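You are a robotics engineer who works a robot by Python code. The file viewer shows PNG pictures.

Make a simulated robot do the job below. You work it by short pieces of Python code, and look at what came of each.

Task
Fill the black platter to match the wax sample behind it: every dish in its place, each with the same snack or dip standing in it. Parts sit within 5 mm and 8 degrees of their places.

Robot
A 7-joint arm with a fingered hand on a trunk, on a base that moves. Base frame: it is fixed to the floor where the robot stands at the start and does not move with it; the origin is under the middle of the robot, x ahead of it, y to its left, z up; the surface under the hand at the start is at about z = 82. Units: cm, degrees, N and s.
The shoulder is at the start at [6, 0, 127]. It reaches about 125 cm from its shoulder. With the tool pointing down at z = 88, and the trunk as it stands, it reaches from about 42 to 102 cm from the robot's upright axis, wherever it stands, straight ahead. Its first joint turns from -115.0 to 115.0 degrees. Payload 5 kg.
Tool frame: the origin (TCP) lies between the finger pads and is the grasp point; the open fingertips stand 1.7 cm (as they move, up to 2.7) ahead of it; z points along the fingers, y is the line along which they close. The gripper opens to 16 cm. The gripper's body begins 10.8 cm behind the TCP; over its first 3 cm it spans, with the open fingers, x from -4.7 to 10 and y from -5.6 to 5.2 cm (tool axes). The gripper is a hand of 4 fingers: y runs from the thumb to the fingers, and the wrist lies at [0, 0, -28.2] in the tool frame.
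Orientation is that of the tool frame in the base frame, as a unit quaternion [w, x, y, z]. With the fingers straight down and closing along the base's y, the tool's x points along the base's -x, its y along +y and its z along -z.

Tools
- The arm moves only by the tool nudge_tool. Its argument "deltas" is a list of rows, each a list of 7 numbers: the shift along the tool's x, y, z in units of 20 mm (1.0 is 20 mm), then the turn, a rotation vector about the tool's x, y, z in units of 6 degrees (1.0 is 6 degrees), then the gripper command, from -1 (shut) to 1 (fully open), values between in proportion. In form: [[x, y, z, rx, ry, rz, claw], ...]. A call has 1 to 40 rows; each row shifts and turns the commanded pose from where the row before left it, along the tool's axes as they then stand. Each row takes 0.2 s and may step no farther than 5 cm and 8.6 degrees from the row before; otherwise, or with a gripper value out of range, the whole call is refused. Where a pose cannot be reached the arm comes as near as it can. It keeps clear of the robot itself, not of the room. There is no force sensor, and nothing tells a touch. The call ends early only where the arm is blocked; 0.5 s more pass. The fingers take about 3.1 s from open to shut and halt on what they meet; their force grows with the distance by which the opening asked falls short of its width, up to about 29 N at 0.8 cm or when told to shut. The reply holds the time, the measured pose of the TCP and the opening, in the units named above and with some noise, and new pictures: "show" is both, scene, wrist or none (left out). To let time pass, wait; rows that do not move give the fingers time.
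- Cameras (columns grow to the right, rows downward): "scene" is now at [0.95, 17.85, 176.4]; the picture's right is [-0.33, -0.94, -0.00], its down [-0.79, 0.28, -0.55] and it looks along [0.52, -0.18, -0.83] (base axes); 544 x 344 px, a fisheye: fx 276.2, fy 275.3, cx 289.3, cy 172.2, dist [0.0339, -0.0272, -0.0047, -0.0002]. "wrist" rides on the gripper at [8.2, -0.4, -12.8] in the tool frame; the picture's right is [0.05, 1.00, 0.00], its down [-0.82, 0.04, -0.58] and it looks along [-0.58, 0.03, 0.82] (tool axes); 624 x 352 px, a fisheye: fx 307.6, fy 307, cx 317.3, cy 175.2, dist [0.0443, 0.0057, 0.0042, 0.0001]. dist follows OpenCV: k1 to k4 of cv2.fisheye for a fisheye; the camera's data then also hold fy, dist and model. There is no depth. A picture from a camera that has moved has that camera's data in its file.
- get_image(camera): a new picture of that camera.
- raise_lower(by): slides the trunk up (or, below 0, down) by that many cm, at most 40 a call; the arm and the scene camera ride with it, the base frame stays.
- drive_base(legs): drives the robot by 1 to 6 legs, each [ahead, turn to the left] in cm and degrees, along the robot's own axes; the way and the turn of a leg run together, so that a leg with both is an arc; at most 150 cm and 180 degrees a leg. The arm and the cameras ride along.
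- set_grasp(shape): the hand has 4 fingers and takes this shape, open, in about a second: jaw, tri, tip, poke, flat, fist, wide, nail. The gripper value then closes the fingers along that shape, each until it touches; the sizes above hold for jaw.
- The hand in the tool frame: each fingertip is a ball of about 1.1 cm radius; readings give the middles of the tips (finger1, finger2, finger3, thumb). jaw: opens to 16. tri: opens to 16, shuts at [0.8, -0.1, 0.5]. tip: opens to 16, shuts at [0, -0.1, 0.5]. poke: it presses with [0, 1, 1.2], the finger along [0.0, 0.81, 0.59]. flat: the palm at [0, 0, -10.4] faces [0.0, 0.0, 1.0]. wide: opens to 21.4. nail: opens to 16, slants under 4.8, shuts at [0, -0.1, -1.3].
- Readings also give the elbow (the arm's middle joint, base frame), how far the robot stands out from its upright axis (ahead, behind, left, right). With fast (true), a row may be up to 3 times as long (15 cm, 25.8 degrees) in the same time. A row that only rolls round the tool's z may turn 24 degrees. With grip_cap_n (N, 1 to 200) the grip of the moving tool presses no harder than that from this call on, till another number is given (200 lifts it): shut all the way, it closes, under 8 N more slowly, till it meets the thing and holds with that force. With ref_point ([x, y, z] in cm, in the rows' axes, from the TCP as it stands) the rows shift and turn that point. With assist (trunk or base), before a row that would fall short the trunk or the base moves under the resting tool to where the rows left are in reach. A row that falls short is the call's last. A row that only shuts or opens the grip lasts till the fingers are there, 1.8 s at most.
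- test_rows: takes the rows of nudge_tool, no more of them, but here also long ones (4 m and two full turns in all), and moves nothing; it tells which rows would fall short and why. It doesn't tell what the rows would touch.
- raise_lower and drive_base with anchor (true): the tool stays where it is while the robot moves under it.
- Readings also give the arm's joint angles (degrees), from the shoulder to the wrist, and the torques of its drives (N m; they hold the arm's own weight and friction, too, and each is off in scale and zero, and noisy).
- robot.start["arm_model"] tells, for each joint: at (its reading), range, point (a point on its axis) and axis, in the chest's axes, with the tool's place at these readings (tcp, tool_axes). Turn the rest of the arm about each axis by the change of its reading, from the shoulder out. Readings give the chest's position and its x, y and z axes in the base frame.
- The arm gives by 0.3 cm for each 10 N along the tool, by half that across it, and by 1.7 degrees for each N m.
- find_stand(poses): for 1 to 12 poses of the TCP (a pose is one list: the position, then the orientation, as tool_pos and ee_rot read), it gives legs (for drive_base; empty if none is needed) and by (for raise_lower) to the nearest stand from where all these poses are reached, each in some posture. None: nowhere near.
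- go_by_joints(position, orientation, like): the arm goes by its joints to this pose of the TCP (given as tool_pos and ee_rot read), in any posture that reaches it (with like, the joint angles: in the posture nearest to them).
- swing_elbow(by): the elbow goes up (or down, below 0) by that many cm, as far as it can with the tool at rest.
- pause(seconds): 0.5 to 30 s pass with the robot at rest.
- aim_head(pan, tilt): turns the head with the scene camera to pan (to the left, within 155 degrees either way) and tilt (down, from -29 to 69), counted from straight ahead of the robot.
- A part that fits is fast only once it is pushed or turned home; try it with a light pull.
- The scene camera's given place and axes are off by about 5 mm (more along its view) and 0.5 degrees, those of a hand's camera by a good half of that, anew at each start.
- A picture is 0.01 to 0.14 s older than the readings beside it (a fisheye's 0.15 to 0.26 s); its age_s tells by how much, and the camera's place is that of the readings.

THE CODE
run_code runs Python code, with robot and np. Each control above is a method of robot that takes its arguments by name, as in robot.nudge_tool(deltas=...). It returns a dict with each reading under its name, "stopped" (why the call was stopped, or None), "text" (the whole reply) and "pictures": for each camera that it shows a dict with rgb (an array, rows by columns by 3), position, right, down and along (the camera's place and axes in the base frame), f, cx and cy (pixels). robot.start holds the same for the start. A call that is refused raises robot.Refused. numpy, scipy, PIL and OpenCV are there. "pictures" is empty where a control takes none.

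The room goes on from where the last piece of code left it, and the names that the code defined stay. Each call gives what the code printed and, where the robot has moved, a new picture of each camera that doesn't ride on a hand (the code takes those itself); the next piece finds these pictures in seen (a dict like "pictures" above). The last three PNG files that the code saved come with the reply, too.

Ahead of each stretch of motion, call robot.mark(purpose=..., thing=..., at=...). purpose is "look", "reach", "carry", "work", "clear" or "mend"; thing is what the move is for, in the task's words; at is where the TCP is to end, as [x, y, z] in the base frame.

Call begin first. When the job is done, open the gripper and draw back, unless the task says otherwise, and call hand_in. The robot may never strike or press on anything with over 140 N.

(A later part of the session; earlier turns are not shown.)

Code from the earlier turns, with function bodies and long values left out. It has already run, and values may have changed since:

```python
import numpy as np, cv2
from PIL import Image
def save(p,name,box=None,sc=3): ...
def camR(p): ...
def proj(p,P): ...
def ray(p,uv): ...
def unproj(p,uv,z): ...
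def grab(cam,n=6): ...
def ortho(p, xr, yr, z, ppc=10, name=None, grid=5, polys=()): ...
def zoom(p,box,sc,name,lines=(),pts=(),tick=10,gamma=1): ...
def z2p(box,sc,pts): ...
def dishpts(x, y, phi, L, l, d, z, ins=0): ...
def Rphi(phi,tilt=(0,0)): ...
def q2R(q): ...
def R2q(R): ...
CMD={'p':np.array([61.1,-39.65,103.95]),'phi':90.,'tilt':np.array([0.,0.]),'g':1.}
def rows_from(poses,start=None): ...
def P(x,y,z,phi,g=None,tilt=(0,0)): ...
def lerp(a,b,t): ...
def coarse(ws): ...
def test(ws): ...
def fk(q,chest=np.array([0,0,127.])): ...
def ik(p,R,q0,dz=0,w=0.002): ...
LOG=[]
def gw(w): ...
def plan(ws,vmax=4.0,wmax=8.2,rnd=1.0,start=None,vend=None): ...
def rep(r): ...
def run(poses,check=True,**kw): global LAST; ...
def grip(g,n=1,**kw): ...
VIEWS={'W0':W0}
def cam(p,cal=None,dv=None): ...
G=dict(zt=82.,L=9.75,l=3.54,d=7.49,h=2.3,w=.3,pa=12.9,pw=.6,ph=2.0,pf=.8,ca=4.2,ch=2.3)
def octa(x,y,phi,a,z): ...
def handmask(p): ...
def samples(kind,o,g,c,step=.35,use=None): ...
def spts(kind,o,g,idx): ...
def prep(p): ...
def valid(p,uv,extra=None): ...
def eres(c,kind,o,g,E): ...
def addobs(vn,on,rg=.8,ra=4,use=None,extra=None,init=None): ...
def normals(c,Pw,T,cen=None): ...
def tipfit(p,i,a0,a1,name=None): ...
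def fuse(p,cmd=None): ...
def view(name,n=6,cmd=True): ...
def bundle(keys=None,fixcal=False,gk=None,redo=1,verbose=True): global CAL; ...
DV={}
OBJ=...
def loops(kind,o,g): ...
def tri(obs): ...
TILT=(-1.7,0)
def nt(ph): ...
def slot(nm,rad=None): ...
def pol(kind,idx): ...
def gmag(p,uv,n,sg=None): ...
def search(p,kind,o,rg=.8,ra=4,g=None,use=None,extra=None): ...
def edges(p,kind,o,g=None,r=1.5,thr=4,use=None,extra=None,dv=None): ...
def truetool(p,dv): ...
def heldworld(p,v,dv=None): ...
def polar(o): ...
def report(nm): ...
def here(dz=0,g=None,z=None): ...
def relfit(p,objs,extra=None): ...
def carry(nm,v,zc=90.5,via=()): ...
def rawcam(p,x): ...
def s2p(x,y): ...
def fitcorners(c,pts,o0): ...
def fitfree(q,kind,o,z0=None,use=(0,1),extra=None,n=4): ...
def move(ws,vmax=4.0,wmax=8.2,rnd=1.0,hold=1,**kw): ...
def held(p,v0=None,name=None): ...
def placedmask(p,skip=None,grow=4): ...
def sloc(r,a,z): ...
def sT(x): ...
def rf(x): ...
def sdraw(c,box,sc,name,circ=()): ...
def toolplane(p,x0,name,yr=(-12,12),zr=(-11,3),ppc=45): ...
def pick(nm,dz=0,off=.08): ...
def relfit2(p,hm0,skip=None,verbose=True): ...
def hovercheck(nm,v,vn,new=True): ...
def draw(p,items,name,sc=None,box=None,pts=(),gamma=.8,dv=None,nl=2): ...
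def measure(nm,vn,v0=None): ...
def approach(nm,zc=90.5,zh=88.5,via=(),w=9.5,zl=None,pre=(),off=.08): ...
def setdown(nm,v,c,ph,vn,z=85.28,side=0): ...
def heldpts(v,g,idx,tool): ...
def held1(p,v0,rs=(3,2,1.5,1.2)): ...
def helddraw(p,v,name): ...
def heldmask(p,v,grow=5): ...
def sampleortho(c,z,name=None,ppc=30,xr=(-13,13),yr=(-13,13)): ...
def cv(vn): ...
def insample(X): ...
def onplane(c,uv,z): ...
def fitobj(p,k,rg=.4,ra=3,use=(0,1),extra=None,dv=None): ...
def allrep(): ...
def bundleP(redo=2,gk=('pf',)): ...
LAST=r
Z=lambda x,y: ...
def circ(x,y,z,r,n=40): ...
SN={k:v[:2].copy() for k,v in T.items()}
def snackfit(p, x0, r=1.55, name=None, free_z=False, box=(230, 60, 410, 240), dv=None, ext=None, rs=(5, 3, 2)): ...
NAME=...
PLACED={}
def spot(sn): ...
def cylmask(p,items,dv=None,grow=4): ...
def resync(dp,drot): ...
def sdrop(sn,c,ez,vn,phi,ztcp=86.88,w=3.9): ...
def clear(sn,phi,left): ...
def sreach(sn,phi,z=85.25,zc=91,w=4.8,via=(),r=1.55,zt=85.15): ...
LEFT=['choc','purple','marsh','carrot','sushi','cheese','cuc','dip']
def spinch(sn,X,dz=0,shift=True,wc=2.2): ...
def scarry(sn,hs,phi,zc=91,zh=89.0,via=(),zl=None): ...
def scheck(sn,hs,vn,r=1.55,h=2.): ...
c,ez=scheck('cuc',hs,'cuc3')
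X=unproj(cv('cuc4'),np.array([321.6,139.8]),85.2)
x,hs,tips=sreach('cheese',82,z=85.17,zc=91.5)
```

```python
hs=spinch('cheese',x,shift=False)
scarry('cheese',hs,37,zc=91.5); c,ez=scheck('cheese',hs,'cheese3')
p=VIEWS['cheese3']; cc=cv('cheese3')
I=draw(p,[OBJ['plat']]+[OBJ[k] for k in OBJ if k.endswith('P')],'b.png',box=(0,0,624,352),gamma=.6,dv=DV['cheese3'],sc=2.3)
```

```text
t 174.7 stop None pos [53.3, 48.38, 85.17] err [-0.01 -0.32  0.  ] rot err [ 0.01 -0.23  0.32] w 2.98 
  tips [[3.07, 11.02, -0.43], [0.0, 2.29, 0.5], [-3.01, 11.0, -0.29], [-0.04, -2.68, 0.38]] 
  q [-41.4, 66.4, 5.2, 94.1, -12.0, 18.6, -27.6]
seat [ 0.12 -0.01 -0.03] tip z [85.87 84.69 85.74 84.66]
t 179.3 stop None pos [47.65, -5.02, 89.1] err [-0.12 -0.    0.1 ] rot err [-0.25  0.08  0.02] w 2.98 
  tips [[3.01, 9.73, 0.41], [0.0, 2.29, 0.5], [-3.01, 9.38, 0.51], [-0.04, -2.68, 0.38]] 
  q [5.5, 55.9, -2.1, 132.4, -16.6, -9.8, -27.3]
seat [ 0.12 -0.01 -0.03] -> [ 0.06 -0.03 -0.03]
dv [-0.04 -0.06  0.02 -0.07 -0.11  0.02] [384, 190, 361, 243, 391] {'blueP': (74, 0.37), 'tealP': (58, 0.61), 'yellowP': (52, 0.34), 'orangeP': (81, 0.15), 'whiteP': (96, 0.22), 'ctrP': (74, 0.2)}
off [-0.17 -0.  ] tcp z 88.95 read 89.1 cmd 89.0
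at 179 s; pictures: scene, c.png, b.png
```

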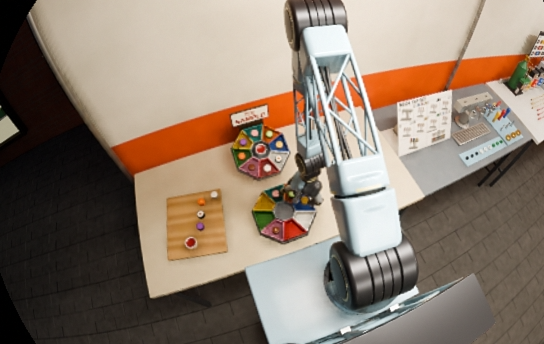

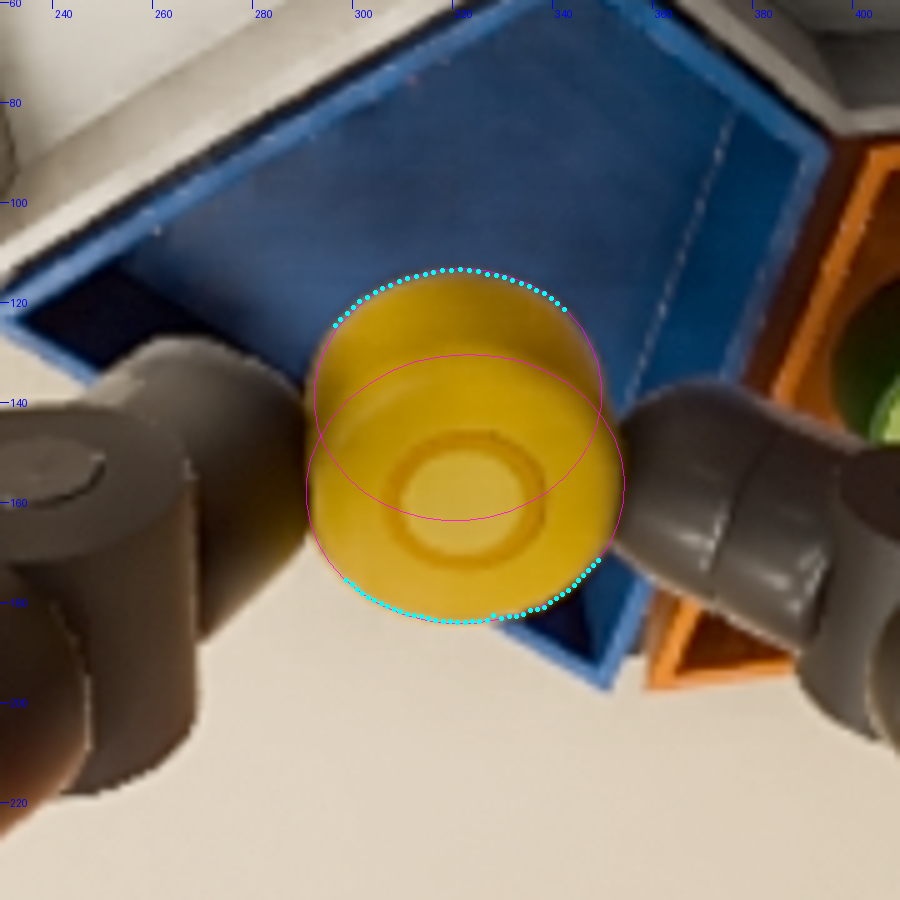

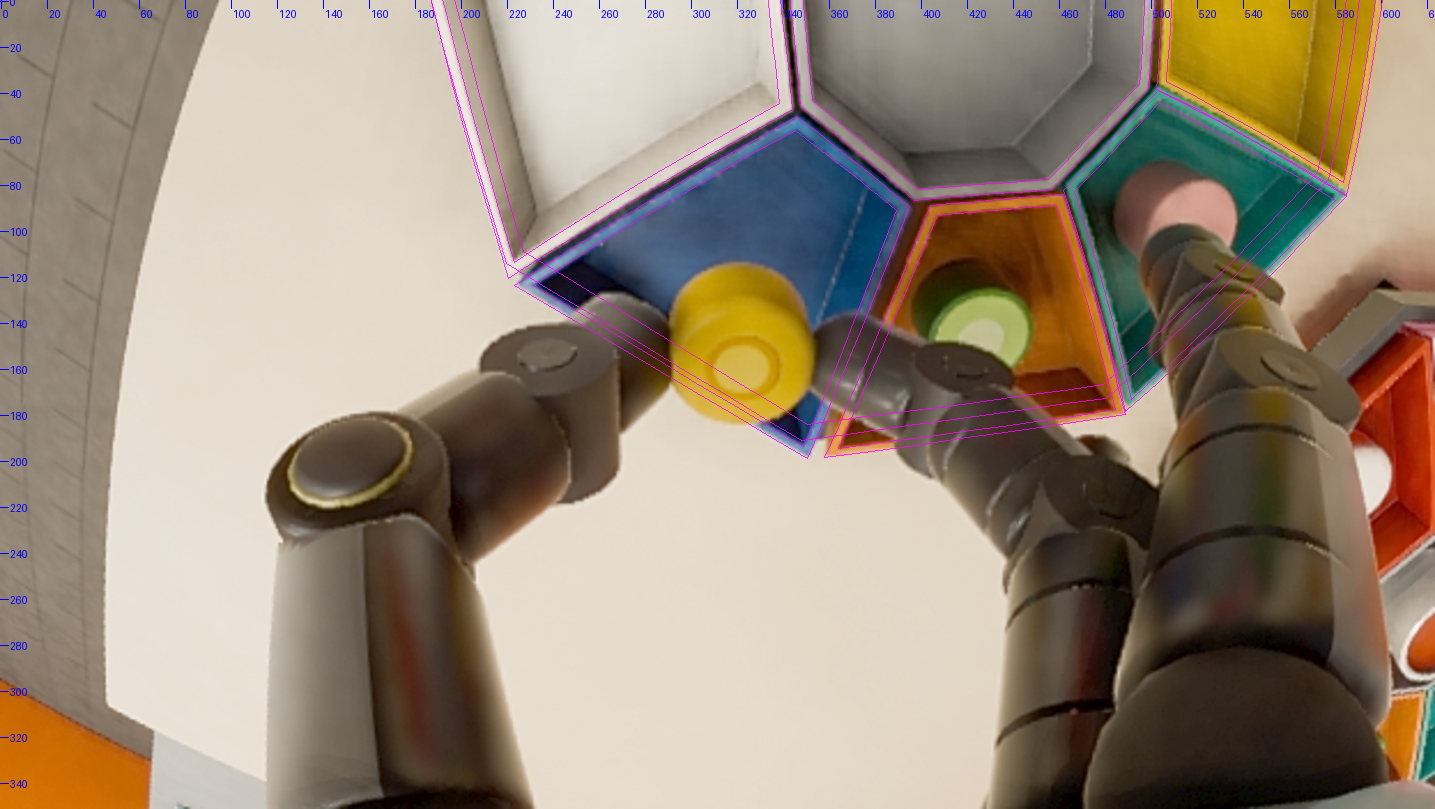

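```python
X,e=tri([(cv('cuc4'),(321.6,139.8)),(cv('cheese3'),(426.7,145.0))]); print(X,e,X[:2]-spot('cuc'))
n,t=nt(37); c[:2]+=.08*t
sdrop('cheese',c,np.clip(ez+.05,-.1,.1),'cheese4',37,ztcp=87.03)
```

```text
[54.38159578 -1.85706044 84.1631844 ] [array([0.5, 0.4]), array([-0.5, -0. ])] [ 0.33835766 -0.07101703]
t 180.8 stop None pos [47.77, -5.3, 87.1] err [-0.2  -0.23  0.11] rot err [-0.25  0.08  0.02] w 2.98 
  tips [[3.01, 9.73, 0.41], [0.0, 2.29, 0.5], [-3.01, 9.38, 0.51], [-0.04, -2.68, 0.38]] 
  q [5.3, 58.6, -2.5, 130.8, -16.5, -11.0, -27.3]
t 182.3 stop None pos [47.77, -5.28, 87.11] err [-0.2  -0.21  0.12] rot err [-0.25  0.08 -0.08] w 3.95 
  tips [[2.97, 11.88, -1.01], [0.0, 2.98, 0.63], [-3.02, 11.94, -1.06], [0.02, -3.07, 0.42]] 
  q [5.3, 58.6, -2.5, 130.9, -16.5, -11.0, -27.3]
dv [-0.1  -0.03  0.04 -0.05 -0.11 -0.  ] [376, 234, 384, 209, 401] {'blueP': (103, 0.3), 'tealP': (73, 0.73), 'yellowP': (42, 0.4), 'orangeP': (85, 0.17), 'whiteP': (96, 0.21), 'ctrP': (73, 0.29)}
cheese off [ 0.21 -0.5 ] 0.54
at 182 s; pictures: scene, a.png, b.png
```

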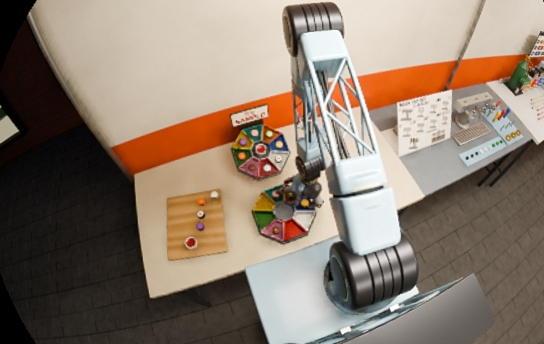

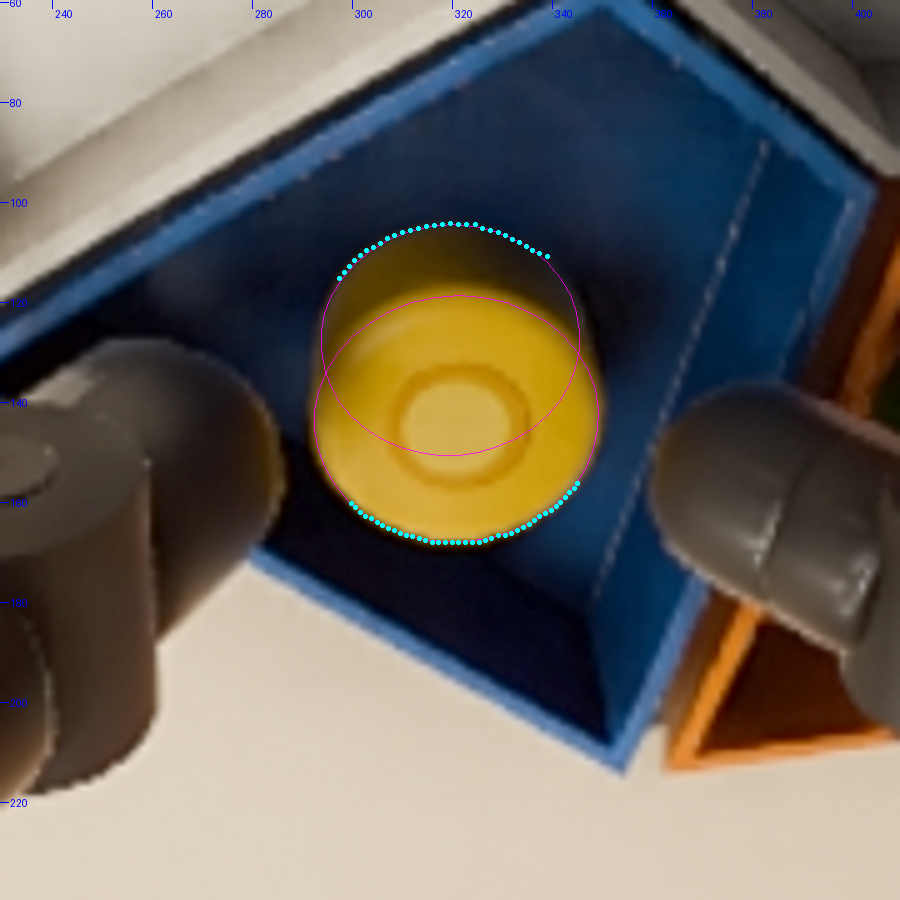

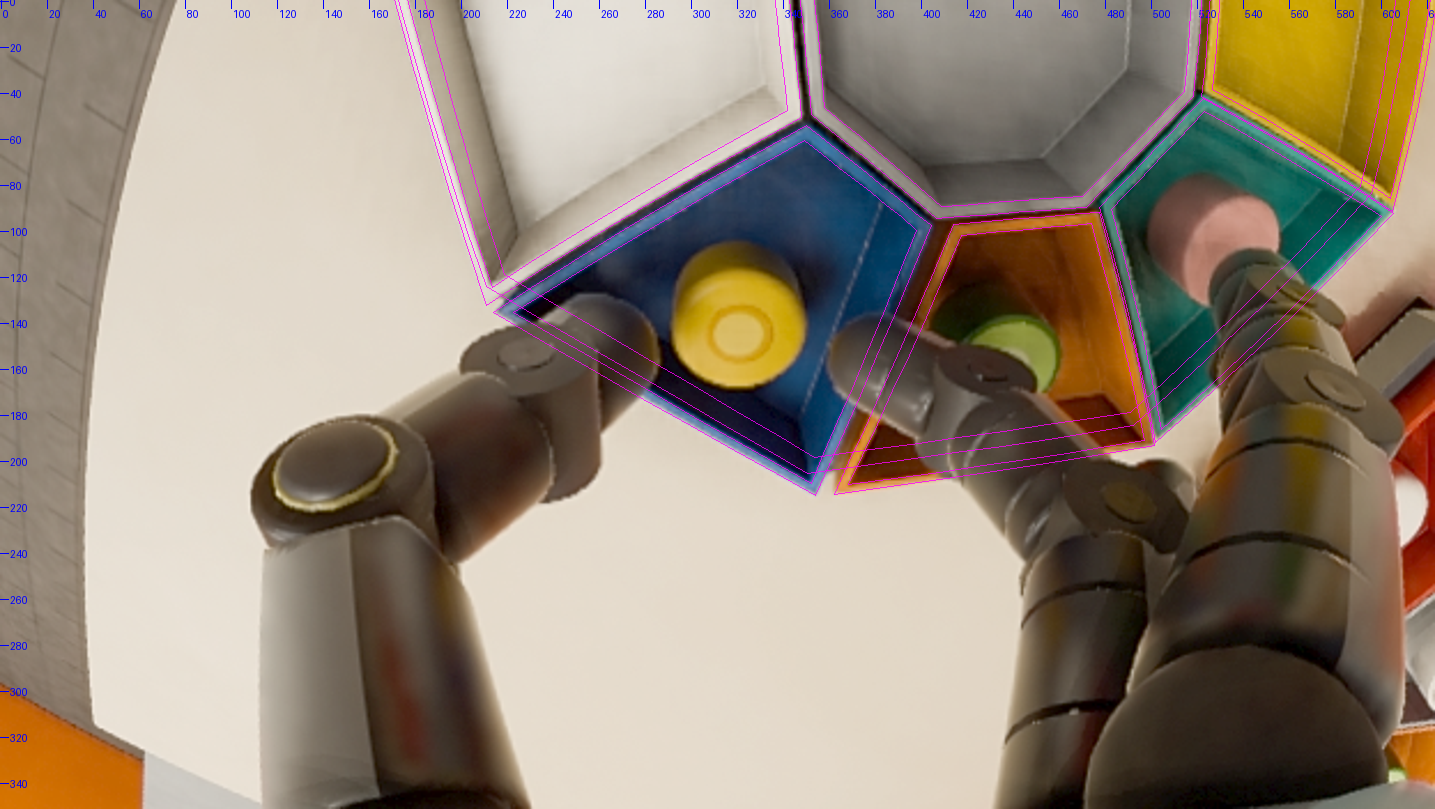

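```python
X=PLACED['cheese']; print(X,spot('cheese'))
TH=np.array([0,-3.08,.42]); T10=(-10,0); R10=Rphi(37,T10); err=np.array(LAST['tool_pos'])-CMD['p']; err[2]=.08
def thumb_at(xy,z): return np.r_[xy,z]-R10@TH-err
a=X[:2]+np.array([.05,-.15]); robot.mark(purpose='mend',thing='yellow snack',at=list(thumb_at(a,86.15)))
move([P(*thumb_at(a,87.1),37,None,T10),P(*thumb_at(a,86.2),37,None,T10)],vmax=1.3,wmax=4,rnd=.6)
p=view('ch5',4,cmd=False); t_,R_=p['tool']; print((t_+p['tips']@R_.T).round(2)); 
m=cylmask(p,[(X,1.9,2)]); dv,Es=relfit2(p,m); DV['ch5']=dv
x=snackfit(p,X,name='a.png',dv=dv,box=(170,60,380,240),rs=(3,2)); print(x)
```

```text
[47.90335932 -5.41668821 85.10249218] [47.6915994  -4.92125923]
t 183.8 stop None pos [50.34, -3.7, 87.63] err [-0.18 -0.13  0.56] rot err [-0.32  0.39  0.07] w 4.06 
  tips [[2.99, 12.35, -1.45], [0.05, 2.92, 0.6], [-2.99, 12.43, -1.46], [-0.04, -3.08, 0.33]] 
  q [11.3, 58.5, 2.2, 131.4, -17.2, -17.1, -30.5]
[[58.06  5.93 91.09]
 [52.68 -1.81 87.51]
 [61.73  1.2  91.12]
 [47.98 -5.48 86.78]]
dv [-0.14  0.14  0.21 -0.14 -0.03 -0.01] [415, 284, 401, 268, 417] {'blueP': (80, 0.72), 'tealP': (89, 0.32), 'yellowP': (28, 0.56), 'orangeP': (120, 0.16), 'whiteP': (94, 0.2), 'ctrP': (65, 0.16)}
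[47.97935328 -5.34372096 85.10249218]
at 184 s; pictures: scene, a.png
```

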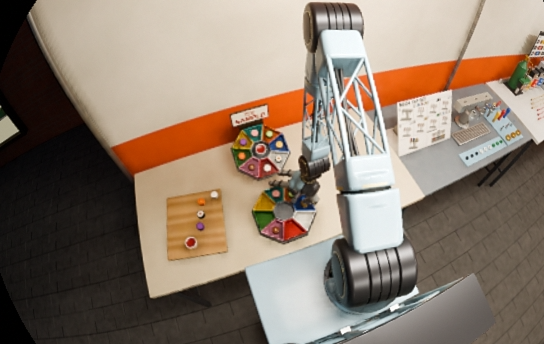

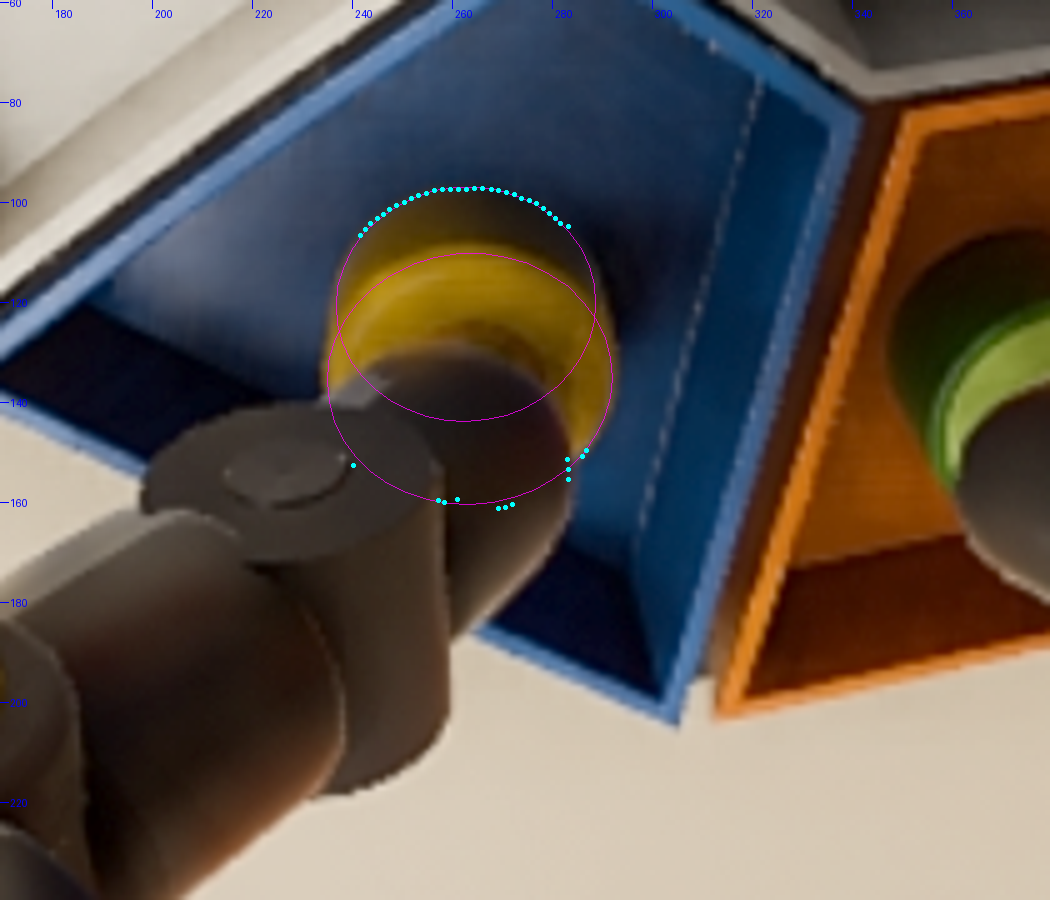

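```python
for r in LOG[-4:]: print(r['time_s'],r['tool_pos'],r['joint torques'])
import time; time.sleep(1); w=robot.get_image(camera='wrist'); print(w['pictures']['wrist']['position'],VIEWS['ch5']['raw']['position'])
# floor height from the inner floor edge of the blue dish in two views, and of others
def floorloop(k,zf,ins): o=OBJ[k][1]; return dishpts(o[0],o[1],o[2],G['L'],G['l'],G['d'],zf,ins)
I=Image.new('RGB',(1500,800))
for j,(vn,k,box) in enumerate((('cheese4','blueP',(240,50,410,220)),('top1','greenP',(260,15,410,145)))):
    c=cv(vn); L=[]
    for zf in(83.05,83.45):
        Q=floorloop(k,zf,.28+.27*(85.22-zf)/2.44); L+=[proj(c,np.linspace(Q[e],Q[(e+1)%4],8)) for e in range(4)]
    I.paste(zoom(VIEWS[vn],box,4.4,None,L,gamma=.55),(750*j,0))
I.save('a.png'); print(G)
```

```text
179.3 [47.65, -5.02, 89.1] [-3.93, -31.08, -2.52, 4.19, 0.51, -0.29, 0.49]
180.8 [47.77, -5.3, 87.1] [-5.17, -29.7, -1.24, 3.72, 0.58, -0.16, 0.52]
182.3 [47.77, -5.28, 87.11] [-4.38, -30.4, -3.08, 4.36, 0.58, -0.07, 0.6]
183.8 [50.34, -3.7, 87.63] [-4.92, -28.48, 0.64, 3.92, 0.62, -0.96, 0.48]
[ 43.39   1.4  100.11] [ 43.39   1.4  100.11]
{'zt': np.float64(81.91878987189814), 'L': np.float64(9.89066409036758), 'l': np.float64(3.6038149617054183), 'd': np.float64(7.586981805416516), 'h': np.float64(2.4362793171736503), 'w': np.float64(0.276277539976902), 'pa': np.float64(12.7595768667519), 'pw': np.float64(0.5877494662503684), 'ph': np.float64(1.8985096299756066), 'pf': np.float64(0.8837023113341572), 'ca': 4.41, 'ch': 2.44, 'tp': np.float64(0.2682807490429106), 'pt': np.float64(-0.0348671597968548), 'pi': np.float64(0.07761285617317035)}
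at 184 s; pictures: a.png
```

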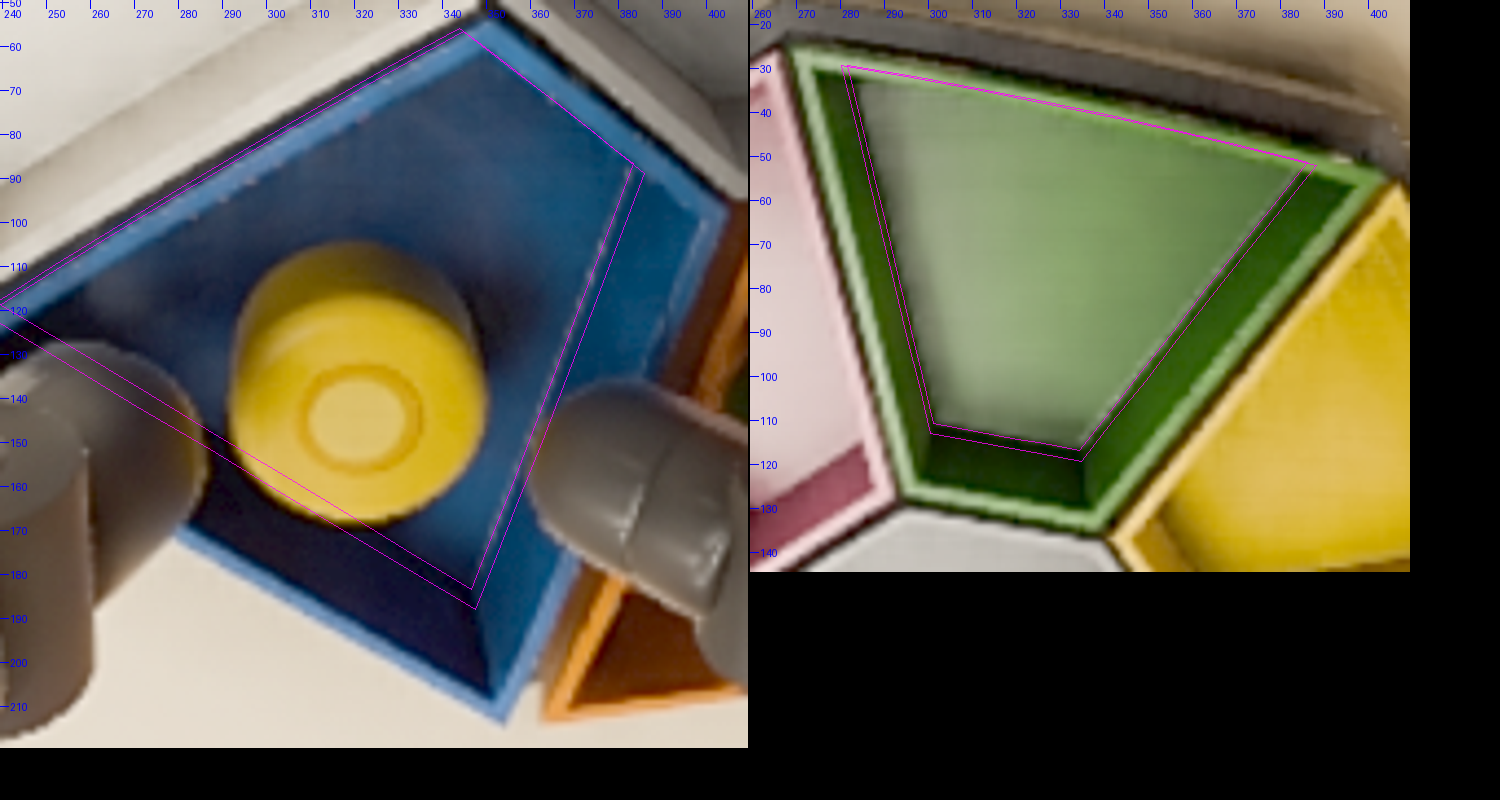

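```python
print(robot.test_rows(deltas=[[0,0,0,0,0,0,CMD['g']]])['text']); R=Rphi(CMD['phi'],CMD['tilt']); print((CMD['p']+np.array(LAST['fingertips'])@R.T).round(2))
print(LAST['text']); print(fk(np.array(LAST['joint angles']),np.array(LAST['chest position']))[0])
```

```text
every row is in reach
fingertips at the last pose, as now bent (base frame): [[58.2, 5.9, 90.8], [52.8, -1.9, 87.1], [61.8, 1.1, 90.8], [48.1, -5.5, 86.3]]
[[58.23  5.98 90.64]
 [52.86 -1.74 86.98]
 [61.89  1.25 90.66]
 [48.16 -5.4  86.21]]
time_s: 183.8
tool_pos: [50.34, -3.7, 87.63]
ee_rot: [0.037, 0.444, 0.892, 0.074]
gripper_width: 4.06
shape: tip
fingertips: [[2.99, 12.35, -1.45], [0.05, 2.92, 0.6], [-2.99, 12.43, -1.46], [-0.04, -3.08, 0.33]]
joint angles: [11.3, 58.5, 2.2, 131.4, -17.2, -17.1, -30.5]
joint torques: [-4.92, -28.48, 0.64, 3.92, 0.62, -0.96, 0.48]
elbow: [49.81, -8.53, 161.46]
joints allow a turn about the tool's z of: [320.0, -230.0]
trunk travel left (down, up): [-74.5, 24.5]
robot x, y, heading: [-0.16, -0.04, -0.2]
stands out: [63.6, 31.0, 35.0, 35.0]
chest position: [-0.08, 0.09, 138.97]
chest axes: [[1.0, -0.0001, 0.0003], [0.0001, 1.0, 0.0001], [-0.0003, -0.0001, 1.0]]
head pan, tilt: [-19.4, 56.5]
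[50.28371101 -3.64316171 87.48106058]
at 184 s; pictures: scene
```

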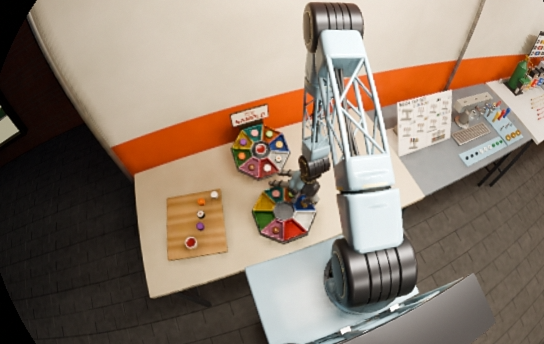

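```python
q=here(dz=-.22); run([q]*4,check=False)
q2=here(); q2['p'][:2]+=[-.28,.62]; move([q2],vmax=.25,hold=2)
p=view('ch6',4,cmd=False); t_,R_=p['tool']; print((t_+p['tips']@R_.T).round(2),LAST['joint torques']) 
m=cylmask(p,[(X,2.1,2)]); dv,Es=relfit2(p,m); DV['ch6']=dv
x=snackfit(p,X+[-.2,.5,0],name='a.png',dv=dv,box=(170,60,380,240),rs=(6,3,2)); print(x,x[:2]-spot('cheese'))
draw(p,[OBJ['plat']]+[OBJ[k] for k in OBJ if k.endswith('P')],'b.png',box=(0,0,624,352),gamma=.6,dv=dv,sc=2.3)
```

```text
t 185.1 stop None pos [50.36, -3.68, 87.66] err [-0.16 -0.11  0.81] rot err [-0.57  0.66 -0.03] w 3.79 
  tips [[2.99, 12.35, -1.45], [0.05, 2.92, 0.6], [-2.99, 12.43, -1.46], [0.03, -2.99, 0.43]] 
  q [11.0, 58.3, 2.1, 131.2, -16.9, -16.5, -30.4]
t 186.7 stop None pos [50.42, -3.02, 87.73] err [ 0.18 -0.07  0.88] rot err [-0.74  0.6   0.11] w 4.05 
  tips [[2.99, 12.35, -1.45], [0.05, 2.92, 0.6], [-2.99, 12.43, -1.46], [-0.06, -3.35, 0.44]] 
  q [10.0, 58.3, 1.9, 131.6, -16.4, -16.9, -30.3]
[[58.06  6.53 91.02]
 [52.67 -1.25 87.53]
 [61.73  1.81 91.05]
 [47.78 -5.09 86.7 ]] [-2.81, -21.4, -0.12, 6.01, 0.22, 0.21, 0.48]
dv [-0.16 -0.03  0.18 -0.26 -0.03 -0.02] [227, 228, 405, 264, 246] {'blueP': (87, 0.81), 'tealP': (82, 0.36), 'yellowP': (37, 0.79), 'orangeP': (112, 0.17), 'whiteP': (94, 0.13), 'ctrP': (68, 0.14)}
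[47.85777533 -5.13248393 85.10249218] [ 0.16617593 -0.2112247 ]
at 188 s; pictures: scene, a.png, b.png
```

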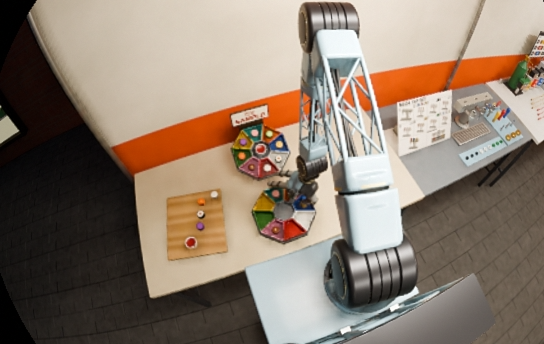

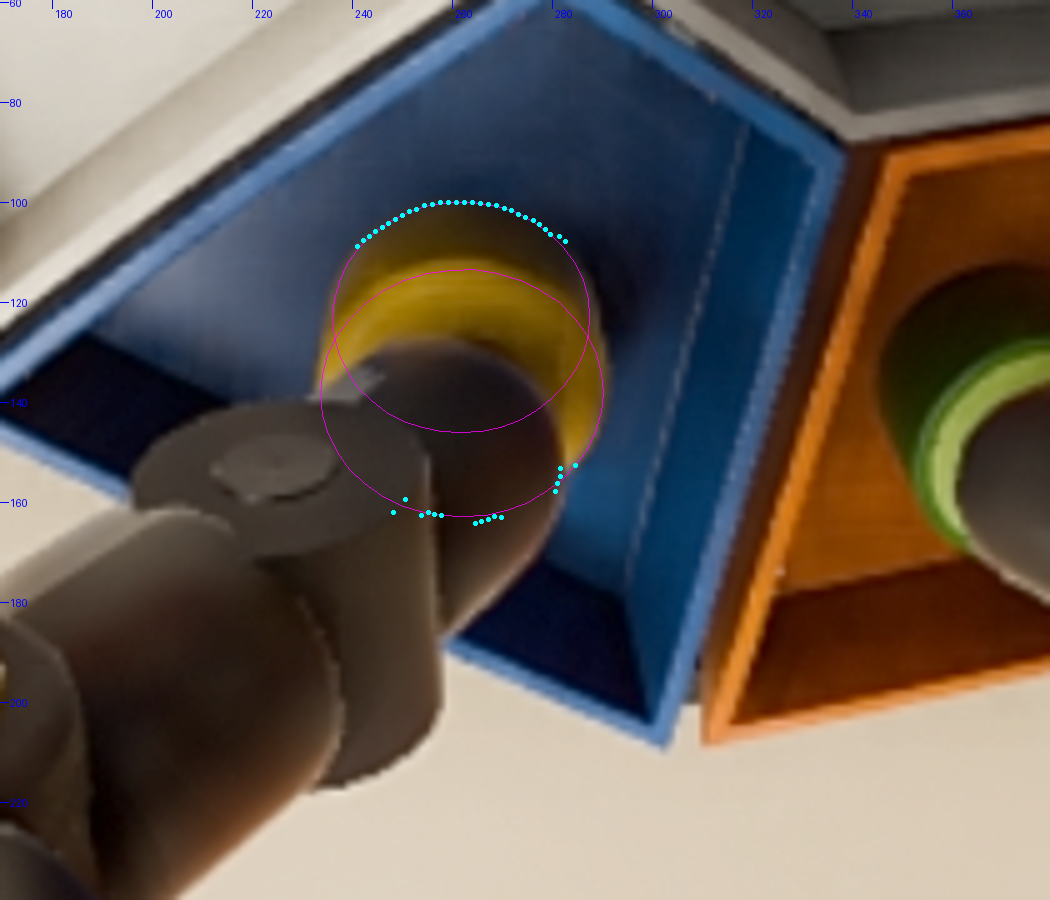

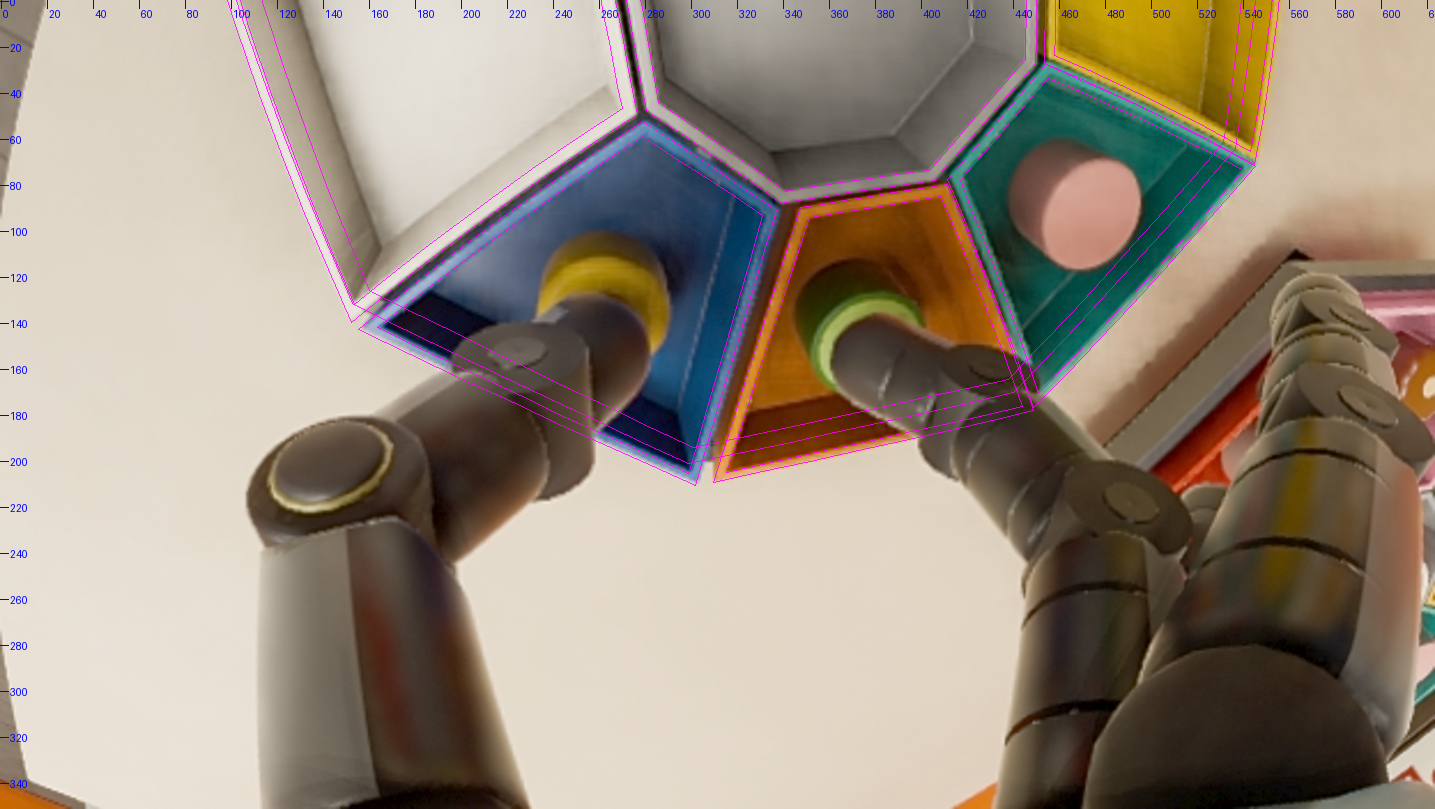

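```python
q=here(dz=.9); q['p'][:2]+=[-.03,.08]; q2=here(dz=3.2); q2['p'][:2]=q['p'][:2]; q2['tilt']=np.array(TILT,float)
ps=[lerp(CMD,q,s) for s in(.25,.5,.75,1)]; ps+=plan([q2],vmax=1.6,wmax=5,start=q); run(ps+[ps[-1]])
p=view('ch7',6,cmd=False); m=cylmask(p,[(X,2.1,2)]); dv,Es=relfit2(p,m); DV['ch7']=dv
x=snackfit(p,X+[-.2,.5,0],name='a.png',dv=dv,box=(170,40,380,220),rs=(6,3,2)); print(x,x[:2]-spot('cheese')); PLACED['cheese']=x
for k in('blueP','orangeP','tealP','whiteP','ctrP'):
    sc,o,E=fitobj(p,k,rg=.2,ra=1,dv=dv); print(k,(o-OBJ[k][1]).round(2))
draw(p,[OBJ['plat']]+[OBJ[k] for k in OBJ if k.endswith('P')],'b.png',box=(0,0,624,352),gamma=.6,dv=dv,sc=2.3)
```

```text
t 189.7 stop None pos [50.24, -3.11, 90.09] err [ 0.03 -0.24  0.04] rot err [-0.2   0.18  0.13] w 3.97 
  tips [[2.99, 12.35, -1.45], [0.05, 2.92, 0.6], [-2.99, 12.43, -1.46], [-0.08, -3.14, 0.44]] 
  q [4.4, 54.3, -0.3, 130.3, -13.2, -5.8, -28.5]
dv [-0.08 -0.22  0.47 -0.21 -0.07 -0.02] [302, 200, 449, 283, 281] {'blueP': (119, 0.58), 'tealP': (152, 0.41), 'yellowP': (50, 0.16), 'orangeP': (94, 0.64), 'whiteP': (92, 0.28), 'ctrP': (72, 0.86)}
[47.73580146 -5.17085254 85.10249218] [ 0.04420207 -0.24959331]
blueP [ 0.05  0.03 -0.14]
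orangeP [ 0.01 -0.08 -0.11]
tealP [-0.02  0.03 -0.08]
whiteP [ 0.02 -0.02 -0.54]
ctrP [ 0.05 -0.05 -0.26]
at 190 s; pictures: scene, a.png, b.png
```

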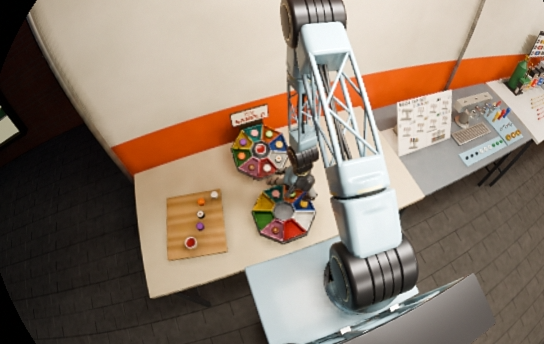

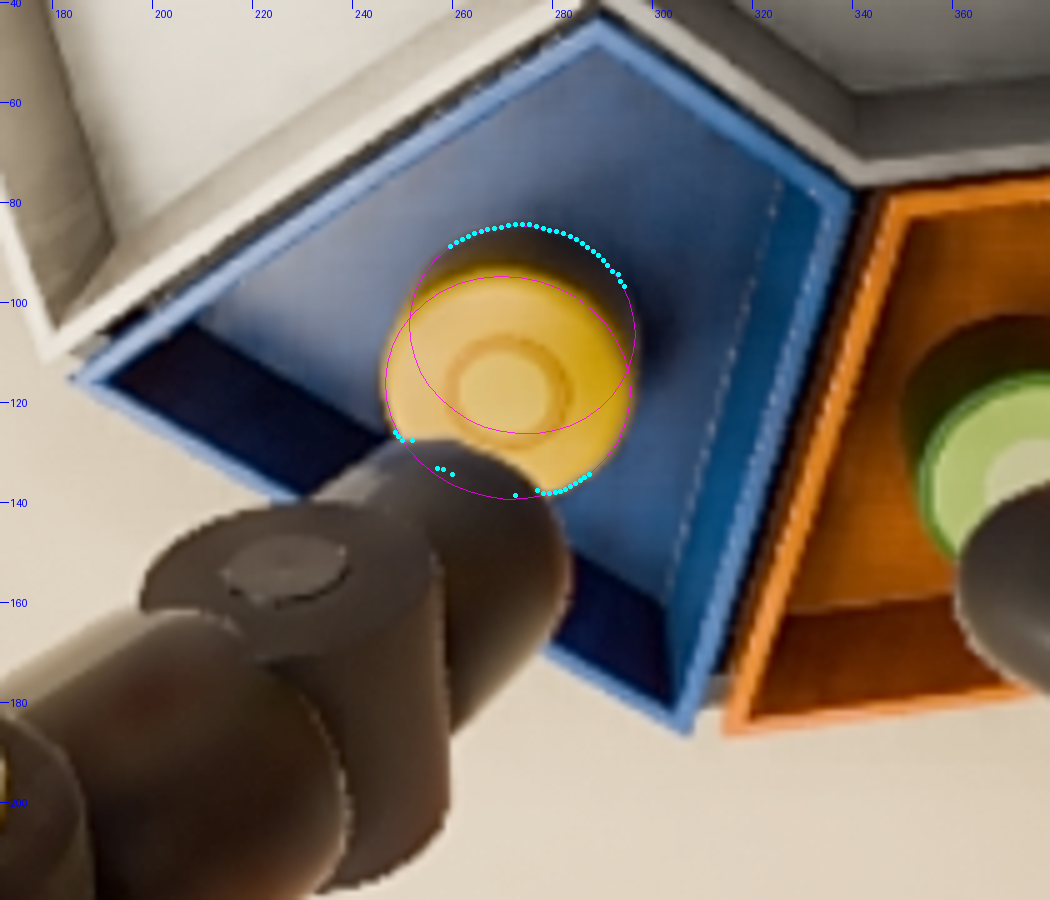

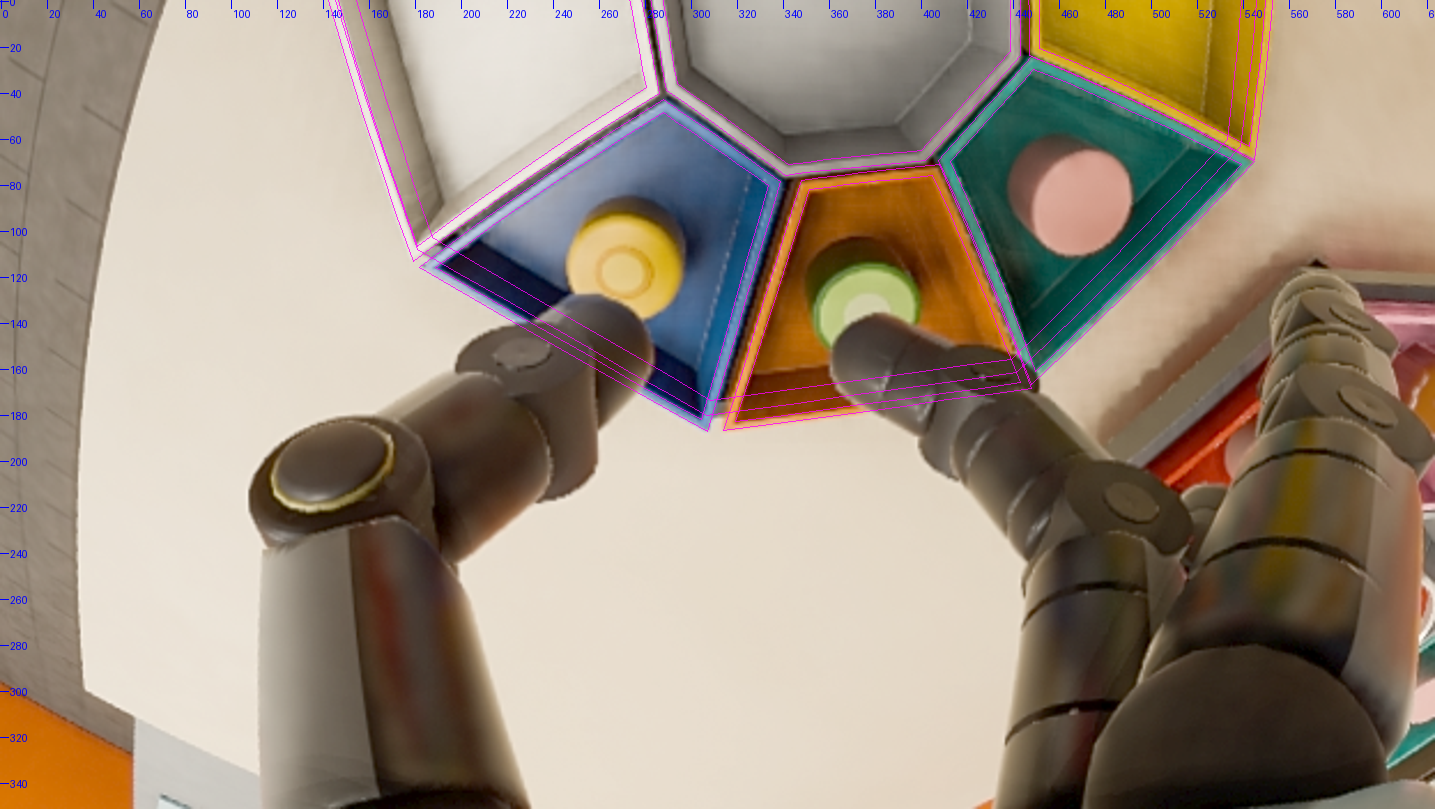

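```python
def sreach(sn,phi,z=85.2,zc=91,w=4.8,via=(),r=1.55,zt=85.15):
    n,t=nt(phi); gp=SN[sn]+.06*n; print('clearance',round(float(clear(sn,phi,LEFT)),1))
    robot.mark(purpose='reach',thing=NAME[sn],at=[*gp,z])
    up=[here(z=zc-1.2)] if CMD['p'][2]<zc-1.6 else []
    move(up+list(via)+[P(*gp,zc,phi,gw(w),TILT),P(*gp,z,phi,gw(w),TILT)],rnd=1.4,vmax=3.6)
    p=view(sn+'1',4,cmd=False); x=snackfit(p,[*SN[sn],zt],name='a.png',rs=(7,3,2)); t_,R_=p['tool']; hs=R_.T@(x-t_); tips=(t_+p['tips']@R_.T)
    print('snack',x.round(2),'in tool',hs.round(2),'tip z',tips[:,2].round(2)); return x,hs,tips
x,hs,tips=sreach('marsh',50,z=85.17,via=[P(53,19,91.2,45,gw(4.8),TILT)])
```

```text
clearance 2.8
t 193.0 stop None pos [65.14, 30.77, 85.54] err [ 0.15 -0.08  0.37] rot err [-0.14 -0.06 -0.24] w 4.82 
  tips [[2.99, 12.35, -1.45], [0.02, 3.41, 0.57], [-2.99, 12.43, -1.46], [0.11, -3.58, 0.47]] 
  q [-25.8, 65.4, 1.9, 96.1, -4.3, 17.1, -19.1]
snack [65.15 31.24 85.15] in tool [0.29 0.36 0.28] tip z [87.21 84.94 87.23 84.85]
at 193 s; pictures: scene, a.png
```

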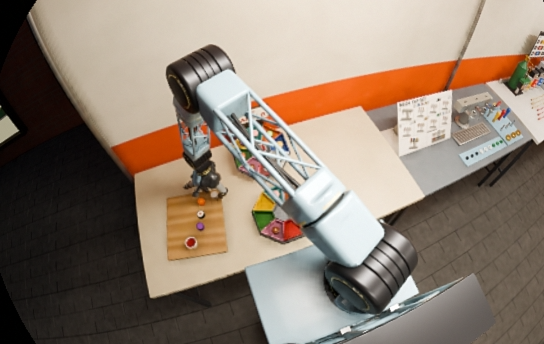

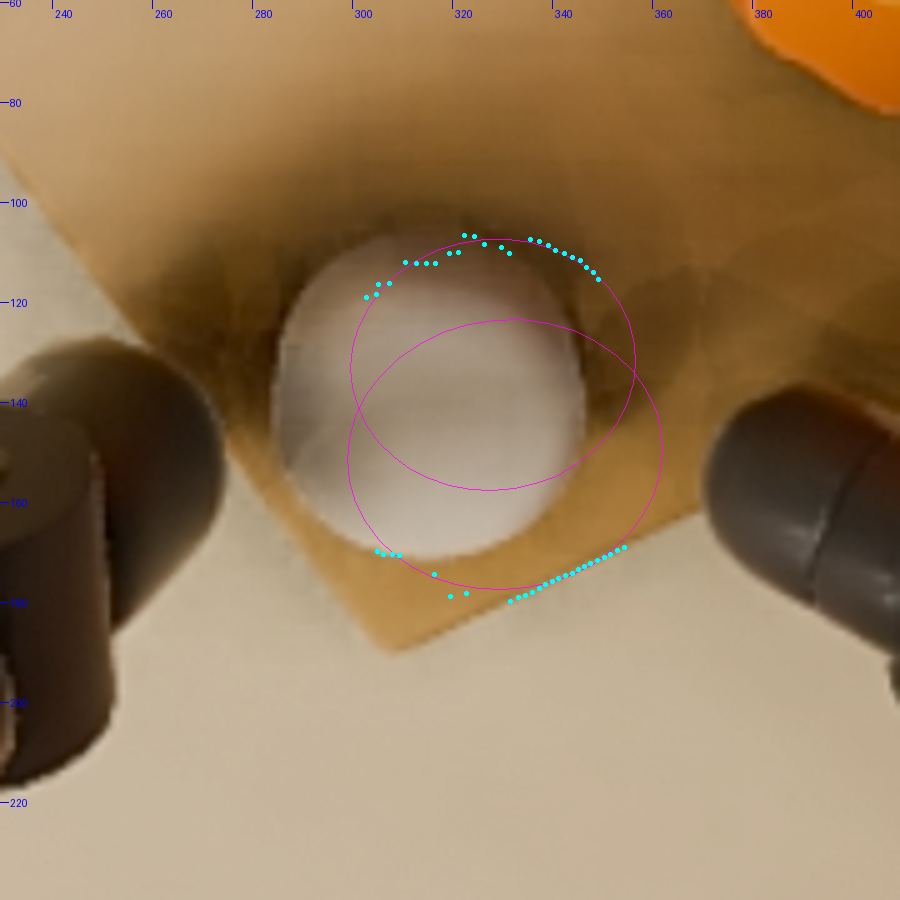

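```python
p=VIEWS['marsh1']; x0=unproj(cam(p),np.array([315.5,145.]),85.15); x=snackfit(p,x0,name='a.png',rs=(3,2)); t_,R_=p['tool']; print(x0,x,R_.T@(x-t_),LAST['joint torques'])
```

```text
[64.33873558 30.91724417 85.15      ] [64.35150942 30.88508335 85.15      ] [ 0.66590507 -0.42354053  0.25567692] [-4.53, -36.08, -0.06, -1.71, 0.64, -0.3, 0.43]
at 193 s; pictures: a.png
```

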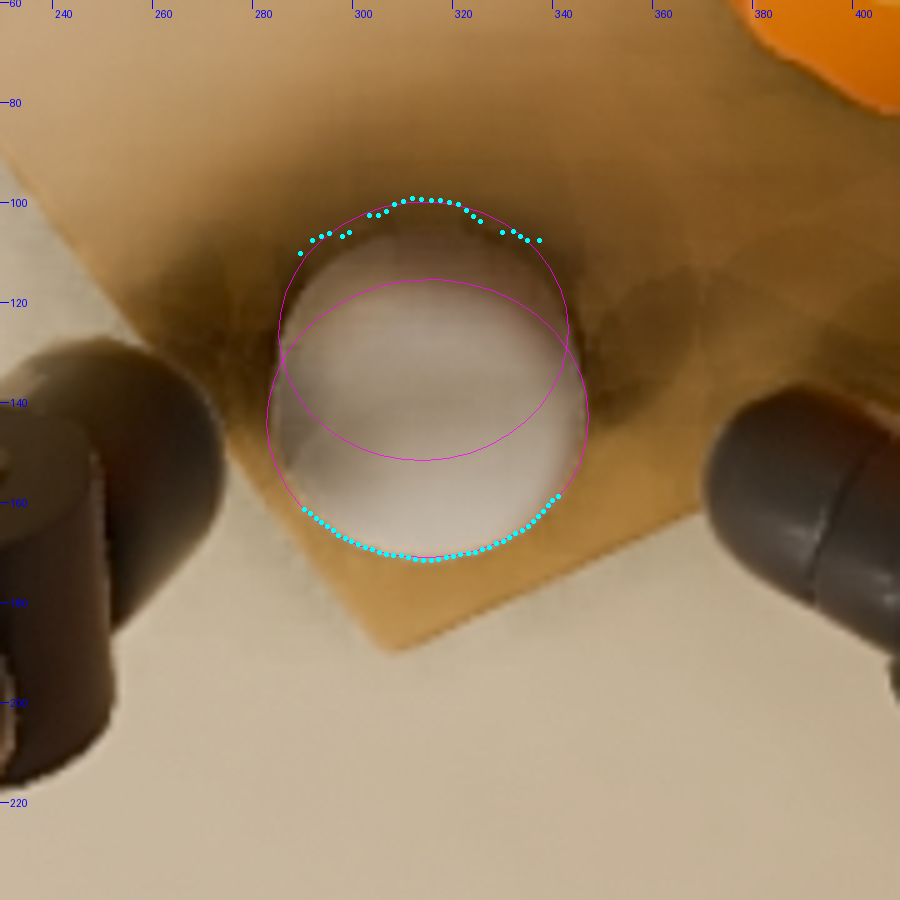

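```python
X=t_+R_@np.array([.53,-.42,.26])
def spinch(sn,X,dz=0,shift=True,wc=2.2,hold=0):
    p=VIEWS[sn+'1']; t_,R_=p['tool']; n,t=nt(CMD['phi']); d=X[:2]+.06*n-t_[:2]
    if shift: move([P(*(CMD['p'][:2]+d),CMD['p'][2]+dz,CMD['phi'],None,TILT)],vmax=1,hold=hold)
    r=grip(gw(wc),1,grip_cap_n=8); assert 2.6<r['gripper_width']<3.3
    p=view(sn+'2',4,cmd=False); x=snackfit(p,X,name='c.png',rs=(4,3,2)); t_,R_=p['tool']; hs=R_.T@(x-t_); print('seat',hs.round(2),'tip z',(t_+p['tips']@R_.T)[:,2].round(2)); LEFT.remove(sn); return hs
hs=spinch('marsh',X,-.1,hold=1)
```

```text
t 193.9 stop None pos [64.33, 30.81, 85.35] err [-0.03 -0.11  0.28] rot err [-0.03 -0.1  -0.24] w 4.82 
  tips [[2.99, 12.35, -1.45], [0.02, 3.41, 0.57], [-2.99, 12.43, -1.46], [0.11, -3.58, 0.47]] 
  q [-26.3, 65.2, 1.8, 97.2, -4.3, 16.0, -18.7]
t 195.4 stop None pos [64.31, 30.81, 85.34] err [-0.05 -0.11  0.27] rot err [-0.03 -0.1  -0.24] w 2.74 
  tips [[2.98, 11.12, -0.43], [0.02, 2.42, 0.69], [-2.95, 11.27, -0.49], [0.01, -2.56, 0.43]] 
  q [-26.2, 65.2, 1.8, 97.2, -4.3, 16.1, -18.7]
seat [-0.28 -0.03  0.15] tip z [86.05 84.68 86.13 84.79]
at 195 s; pictures: scene, c.png
```

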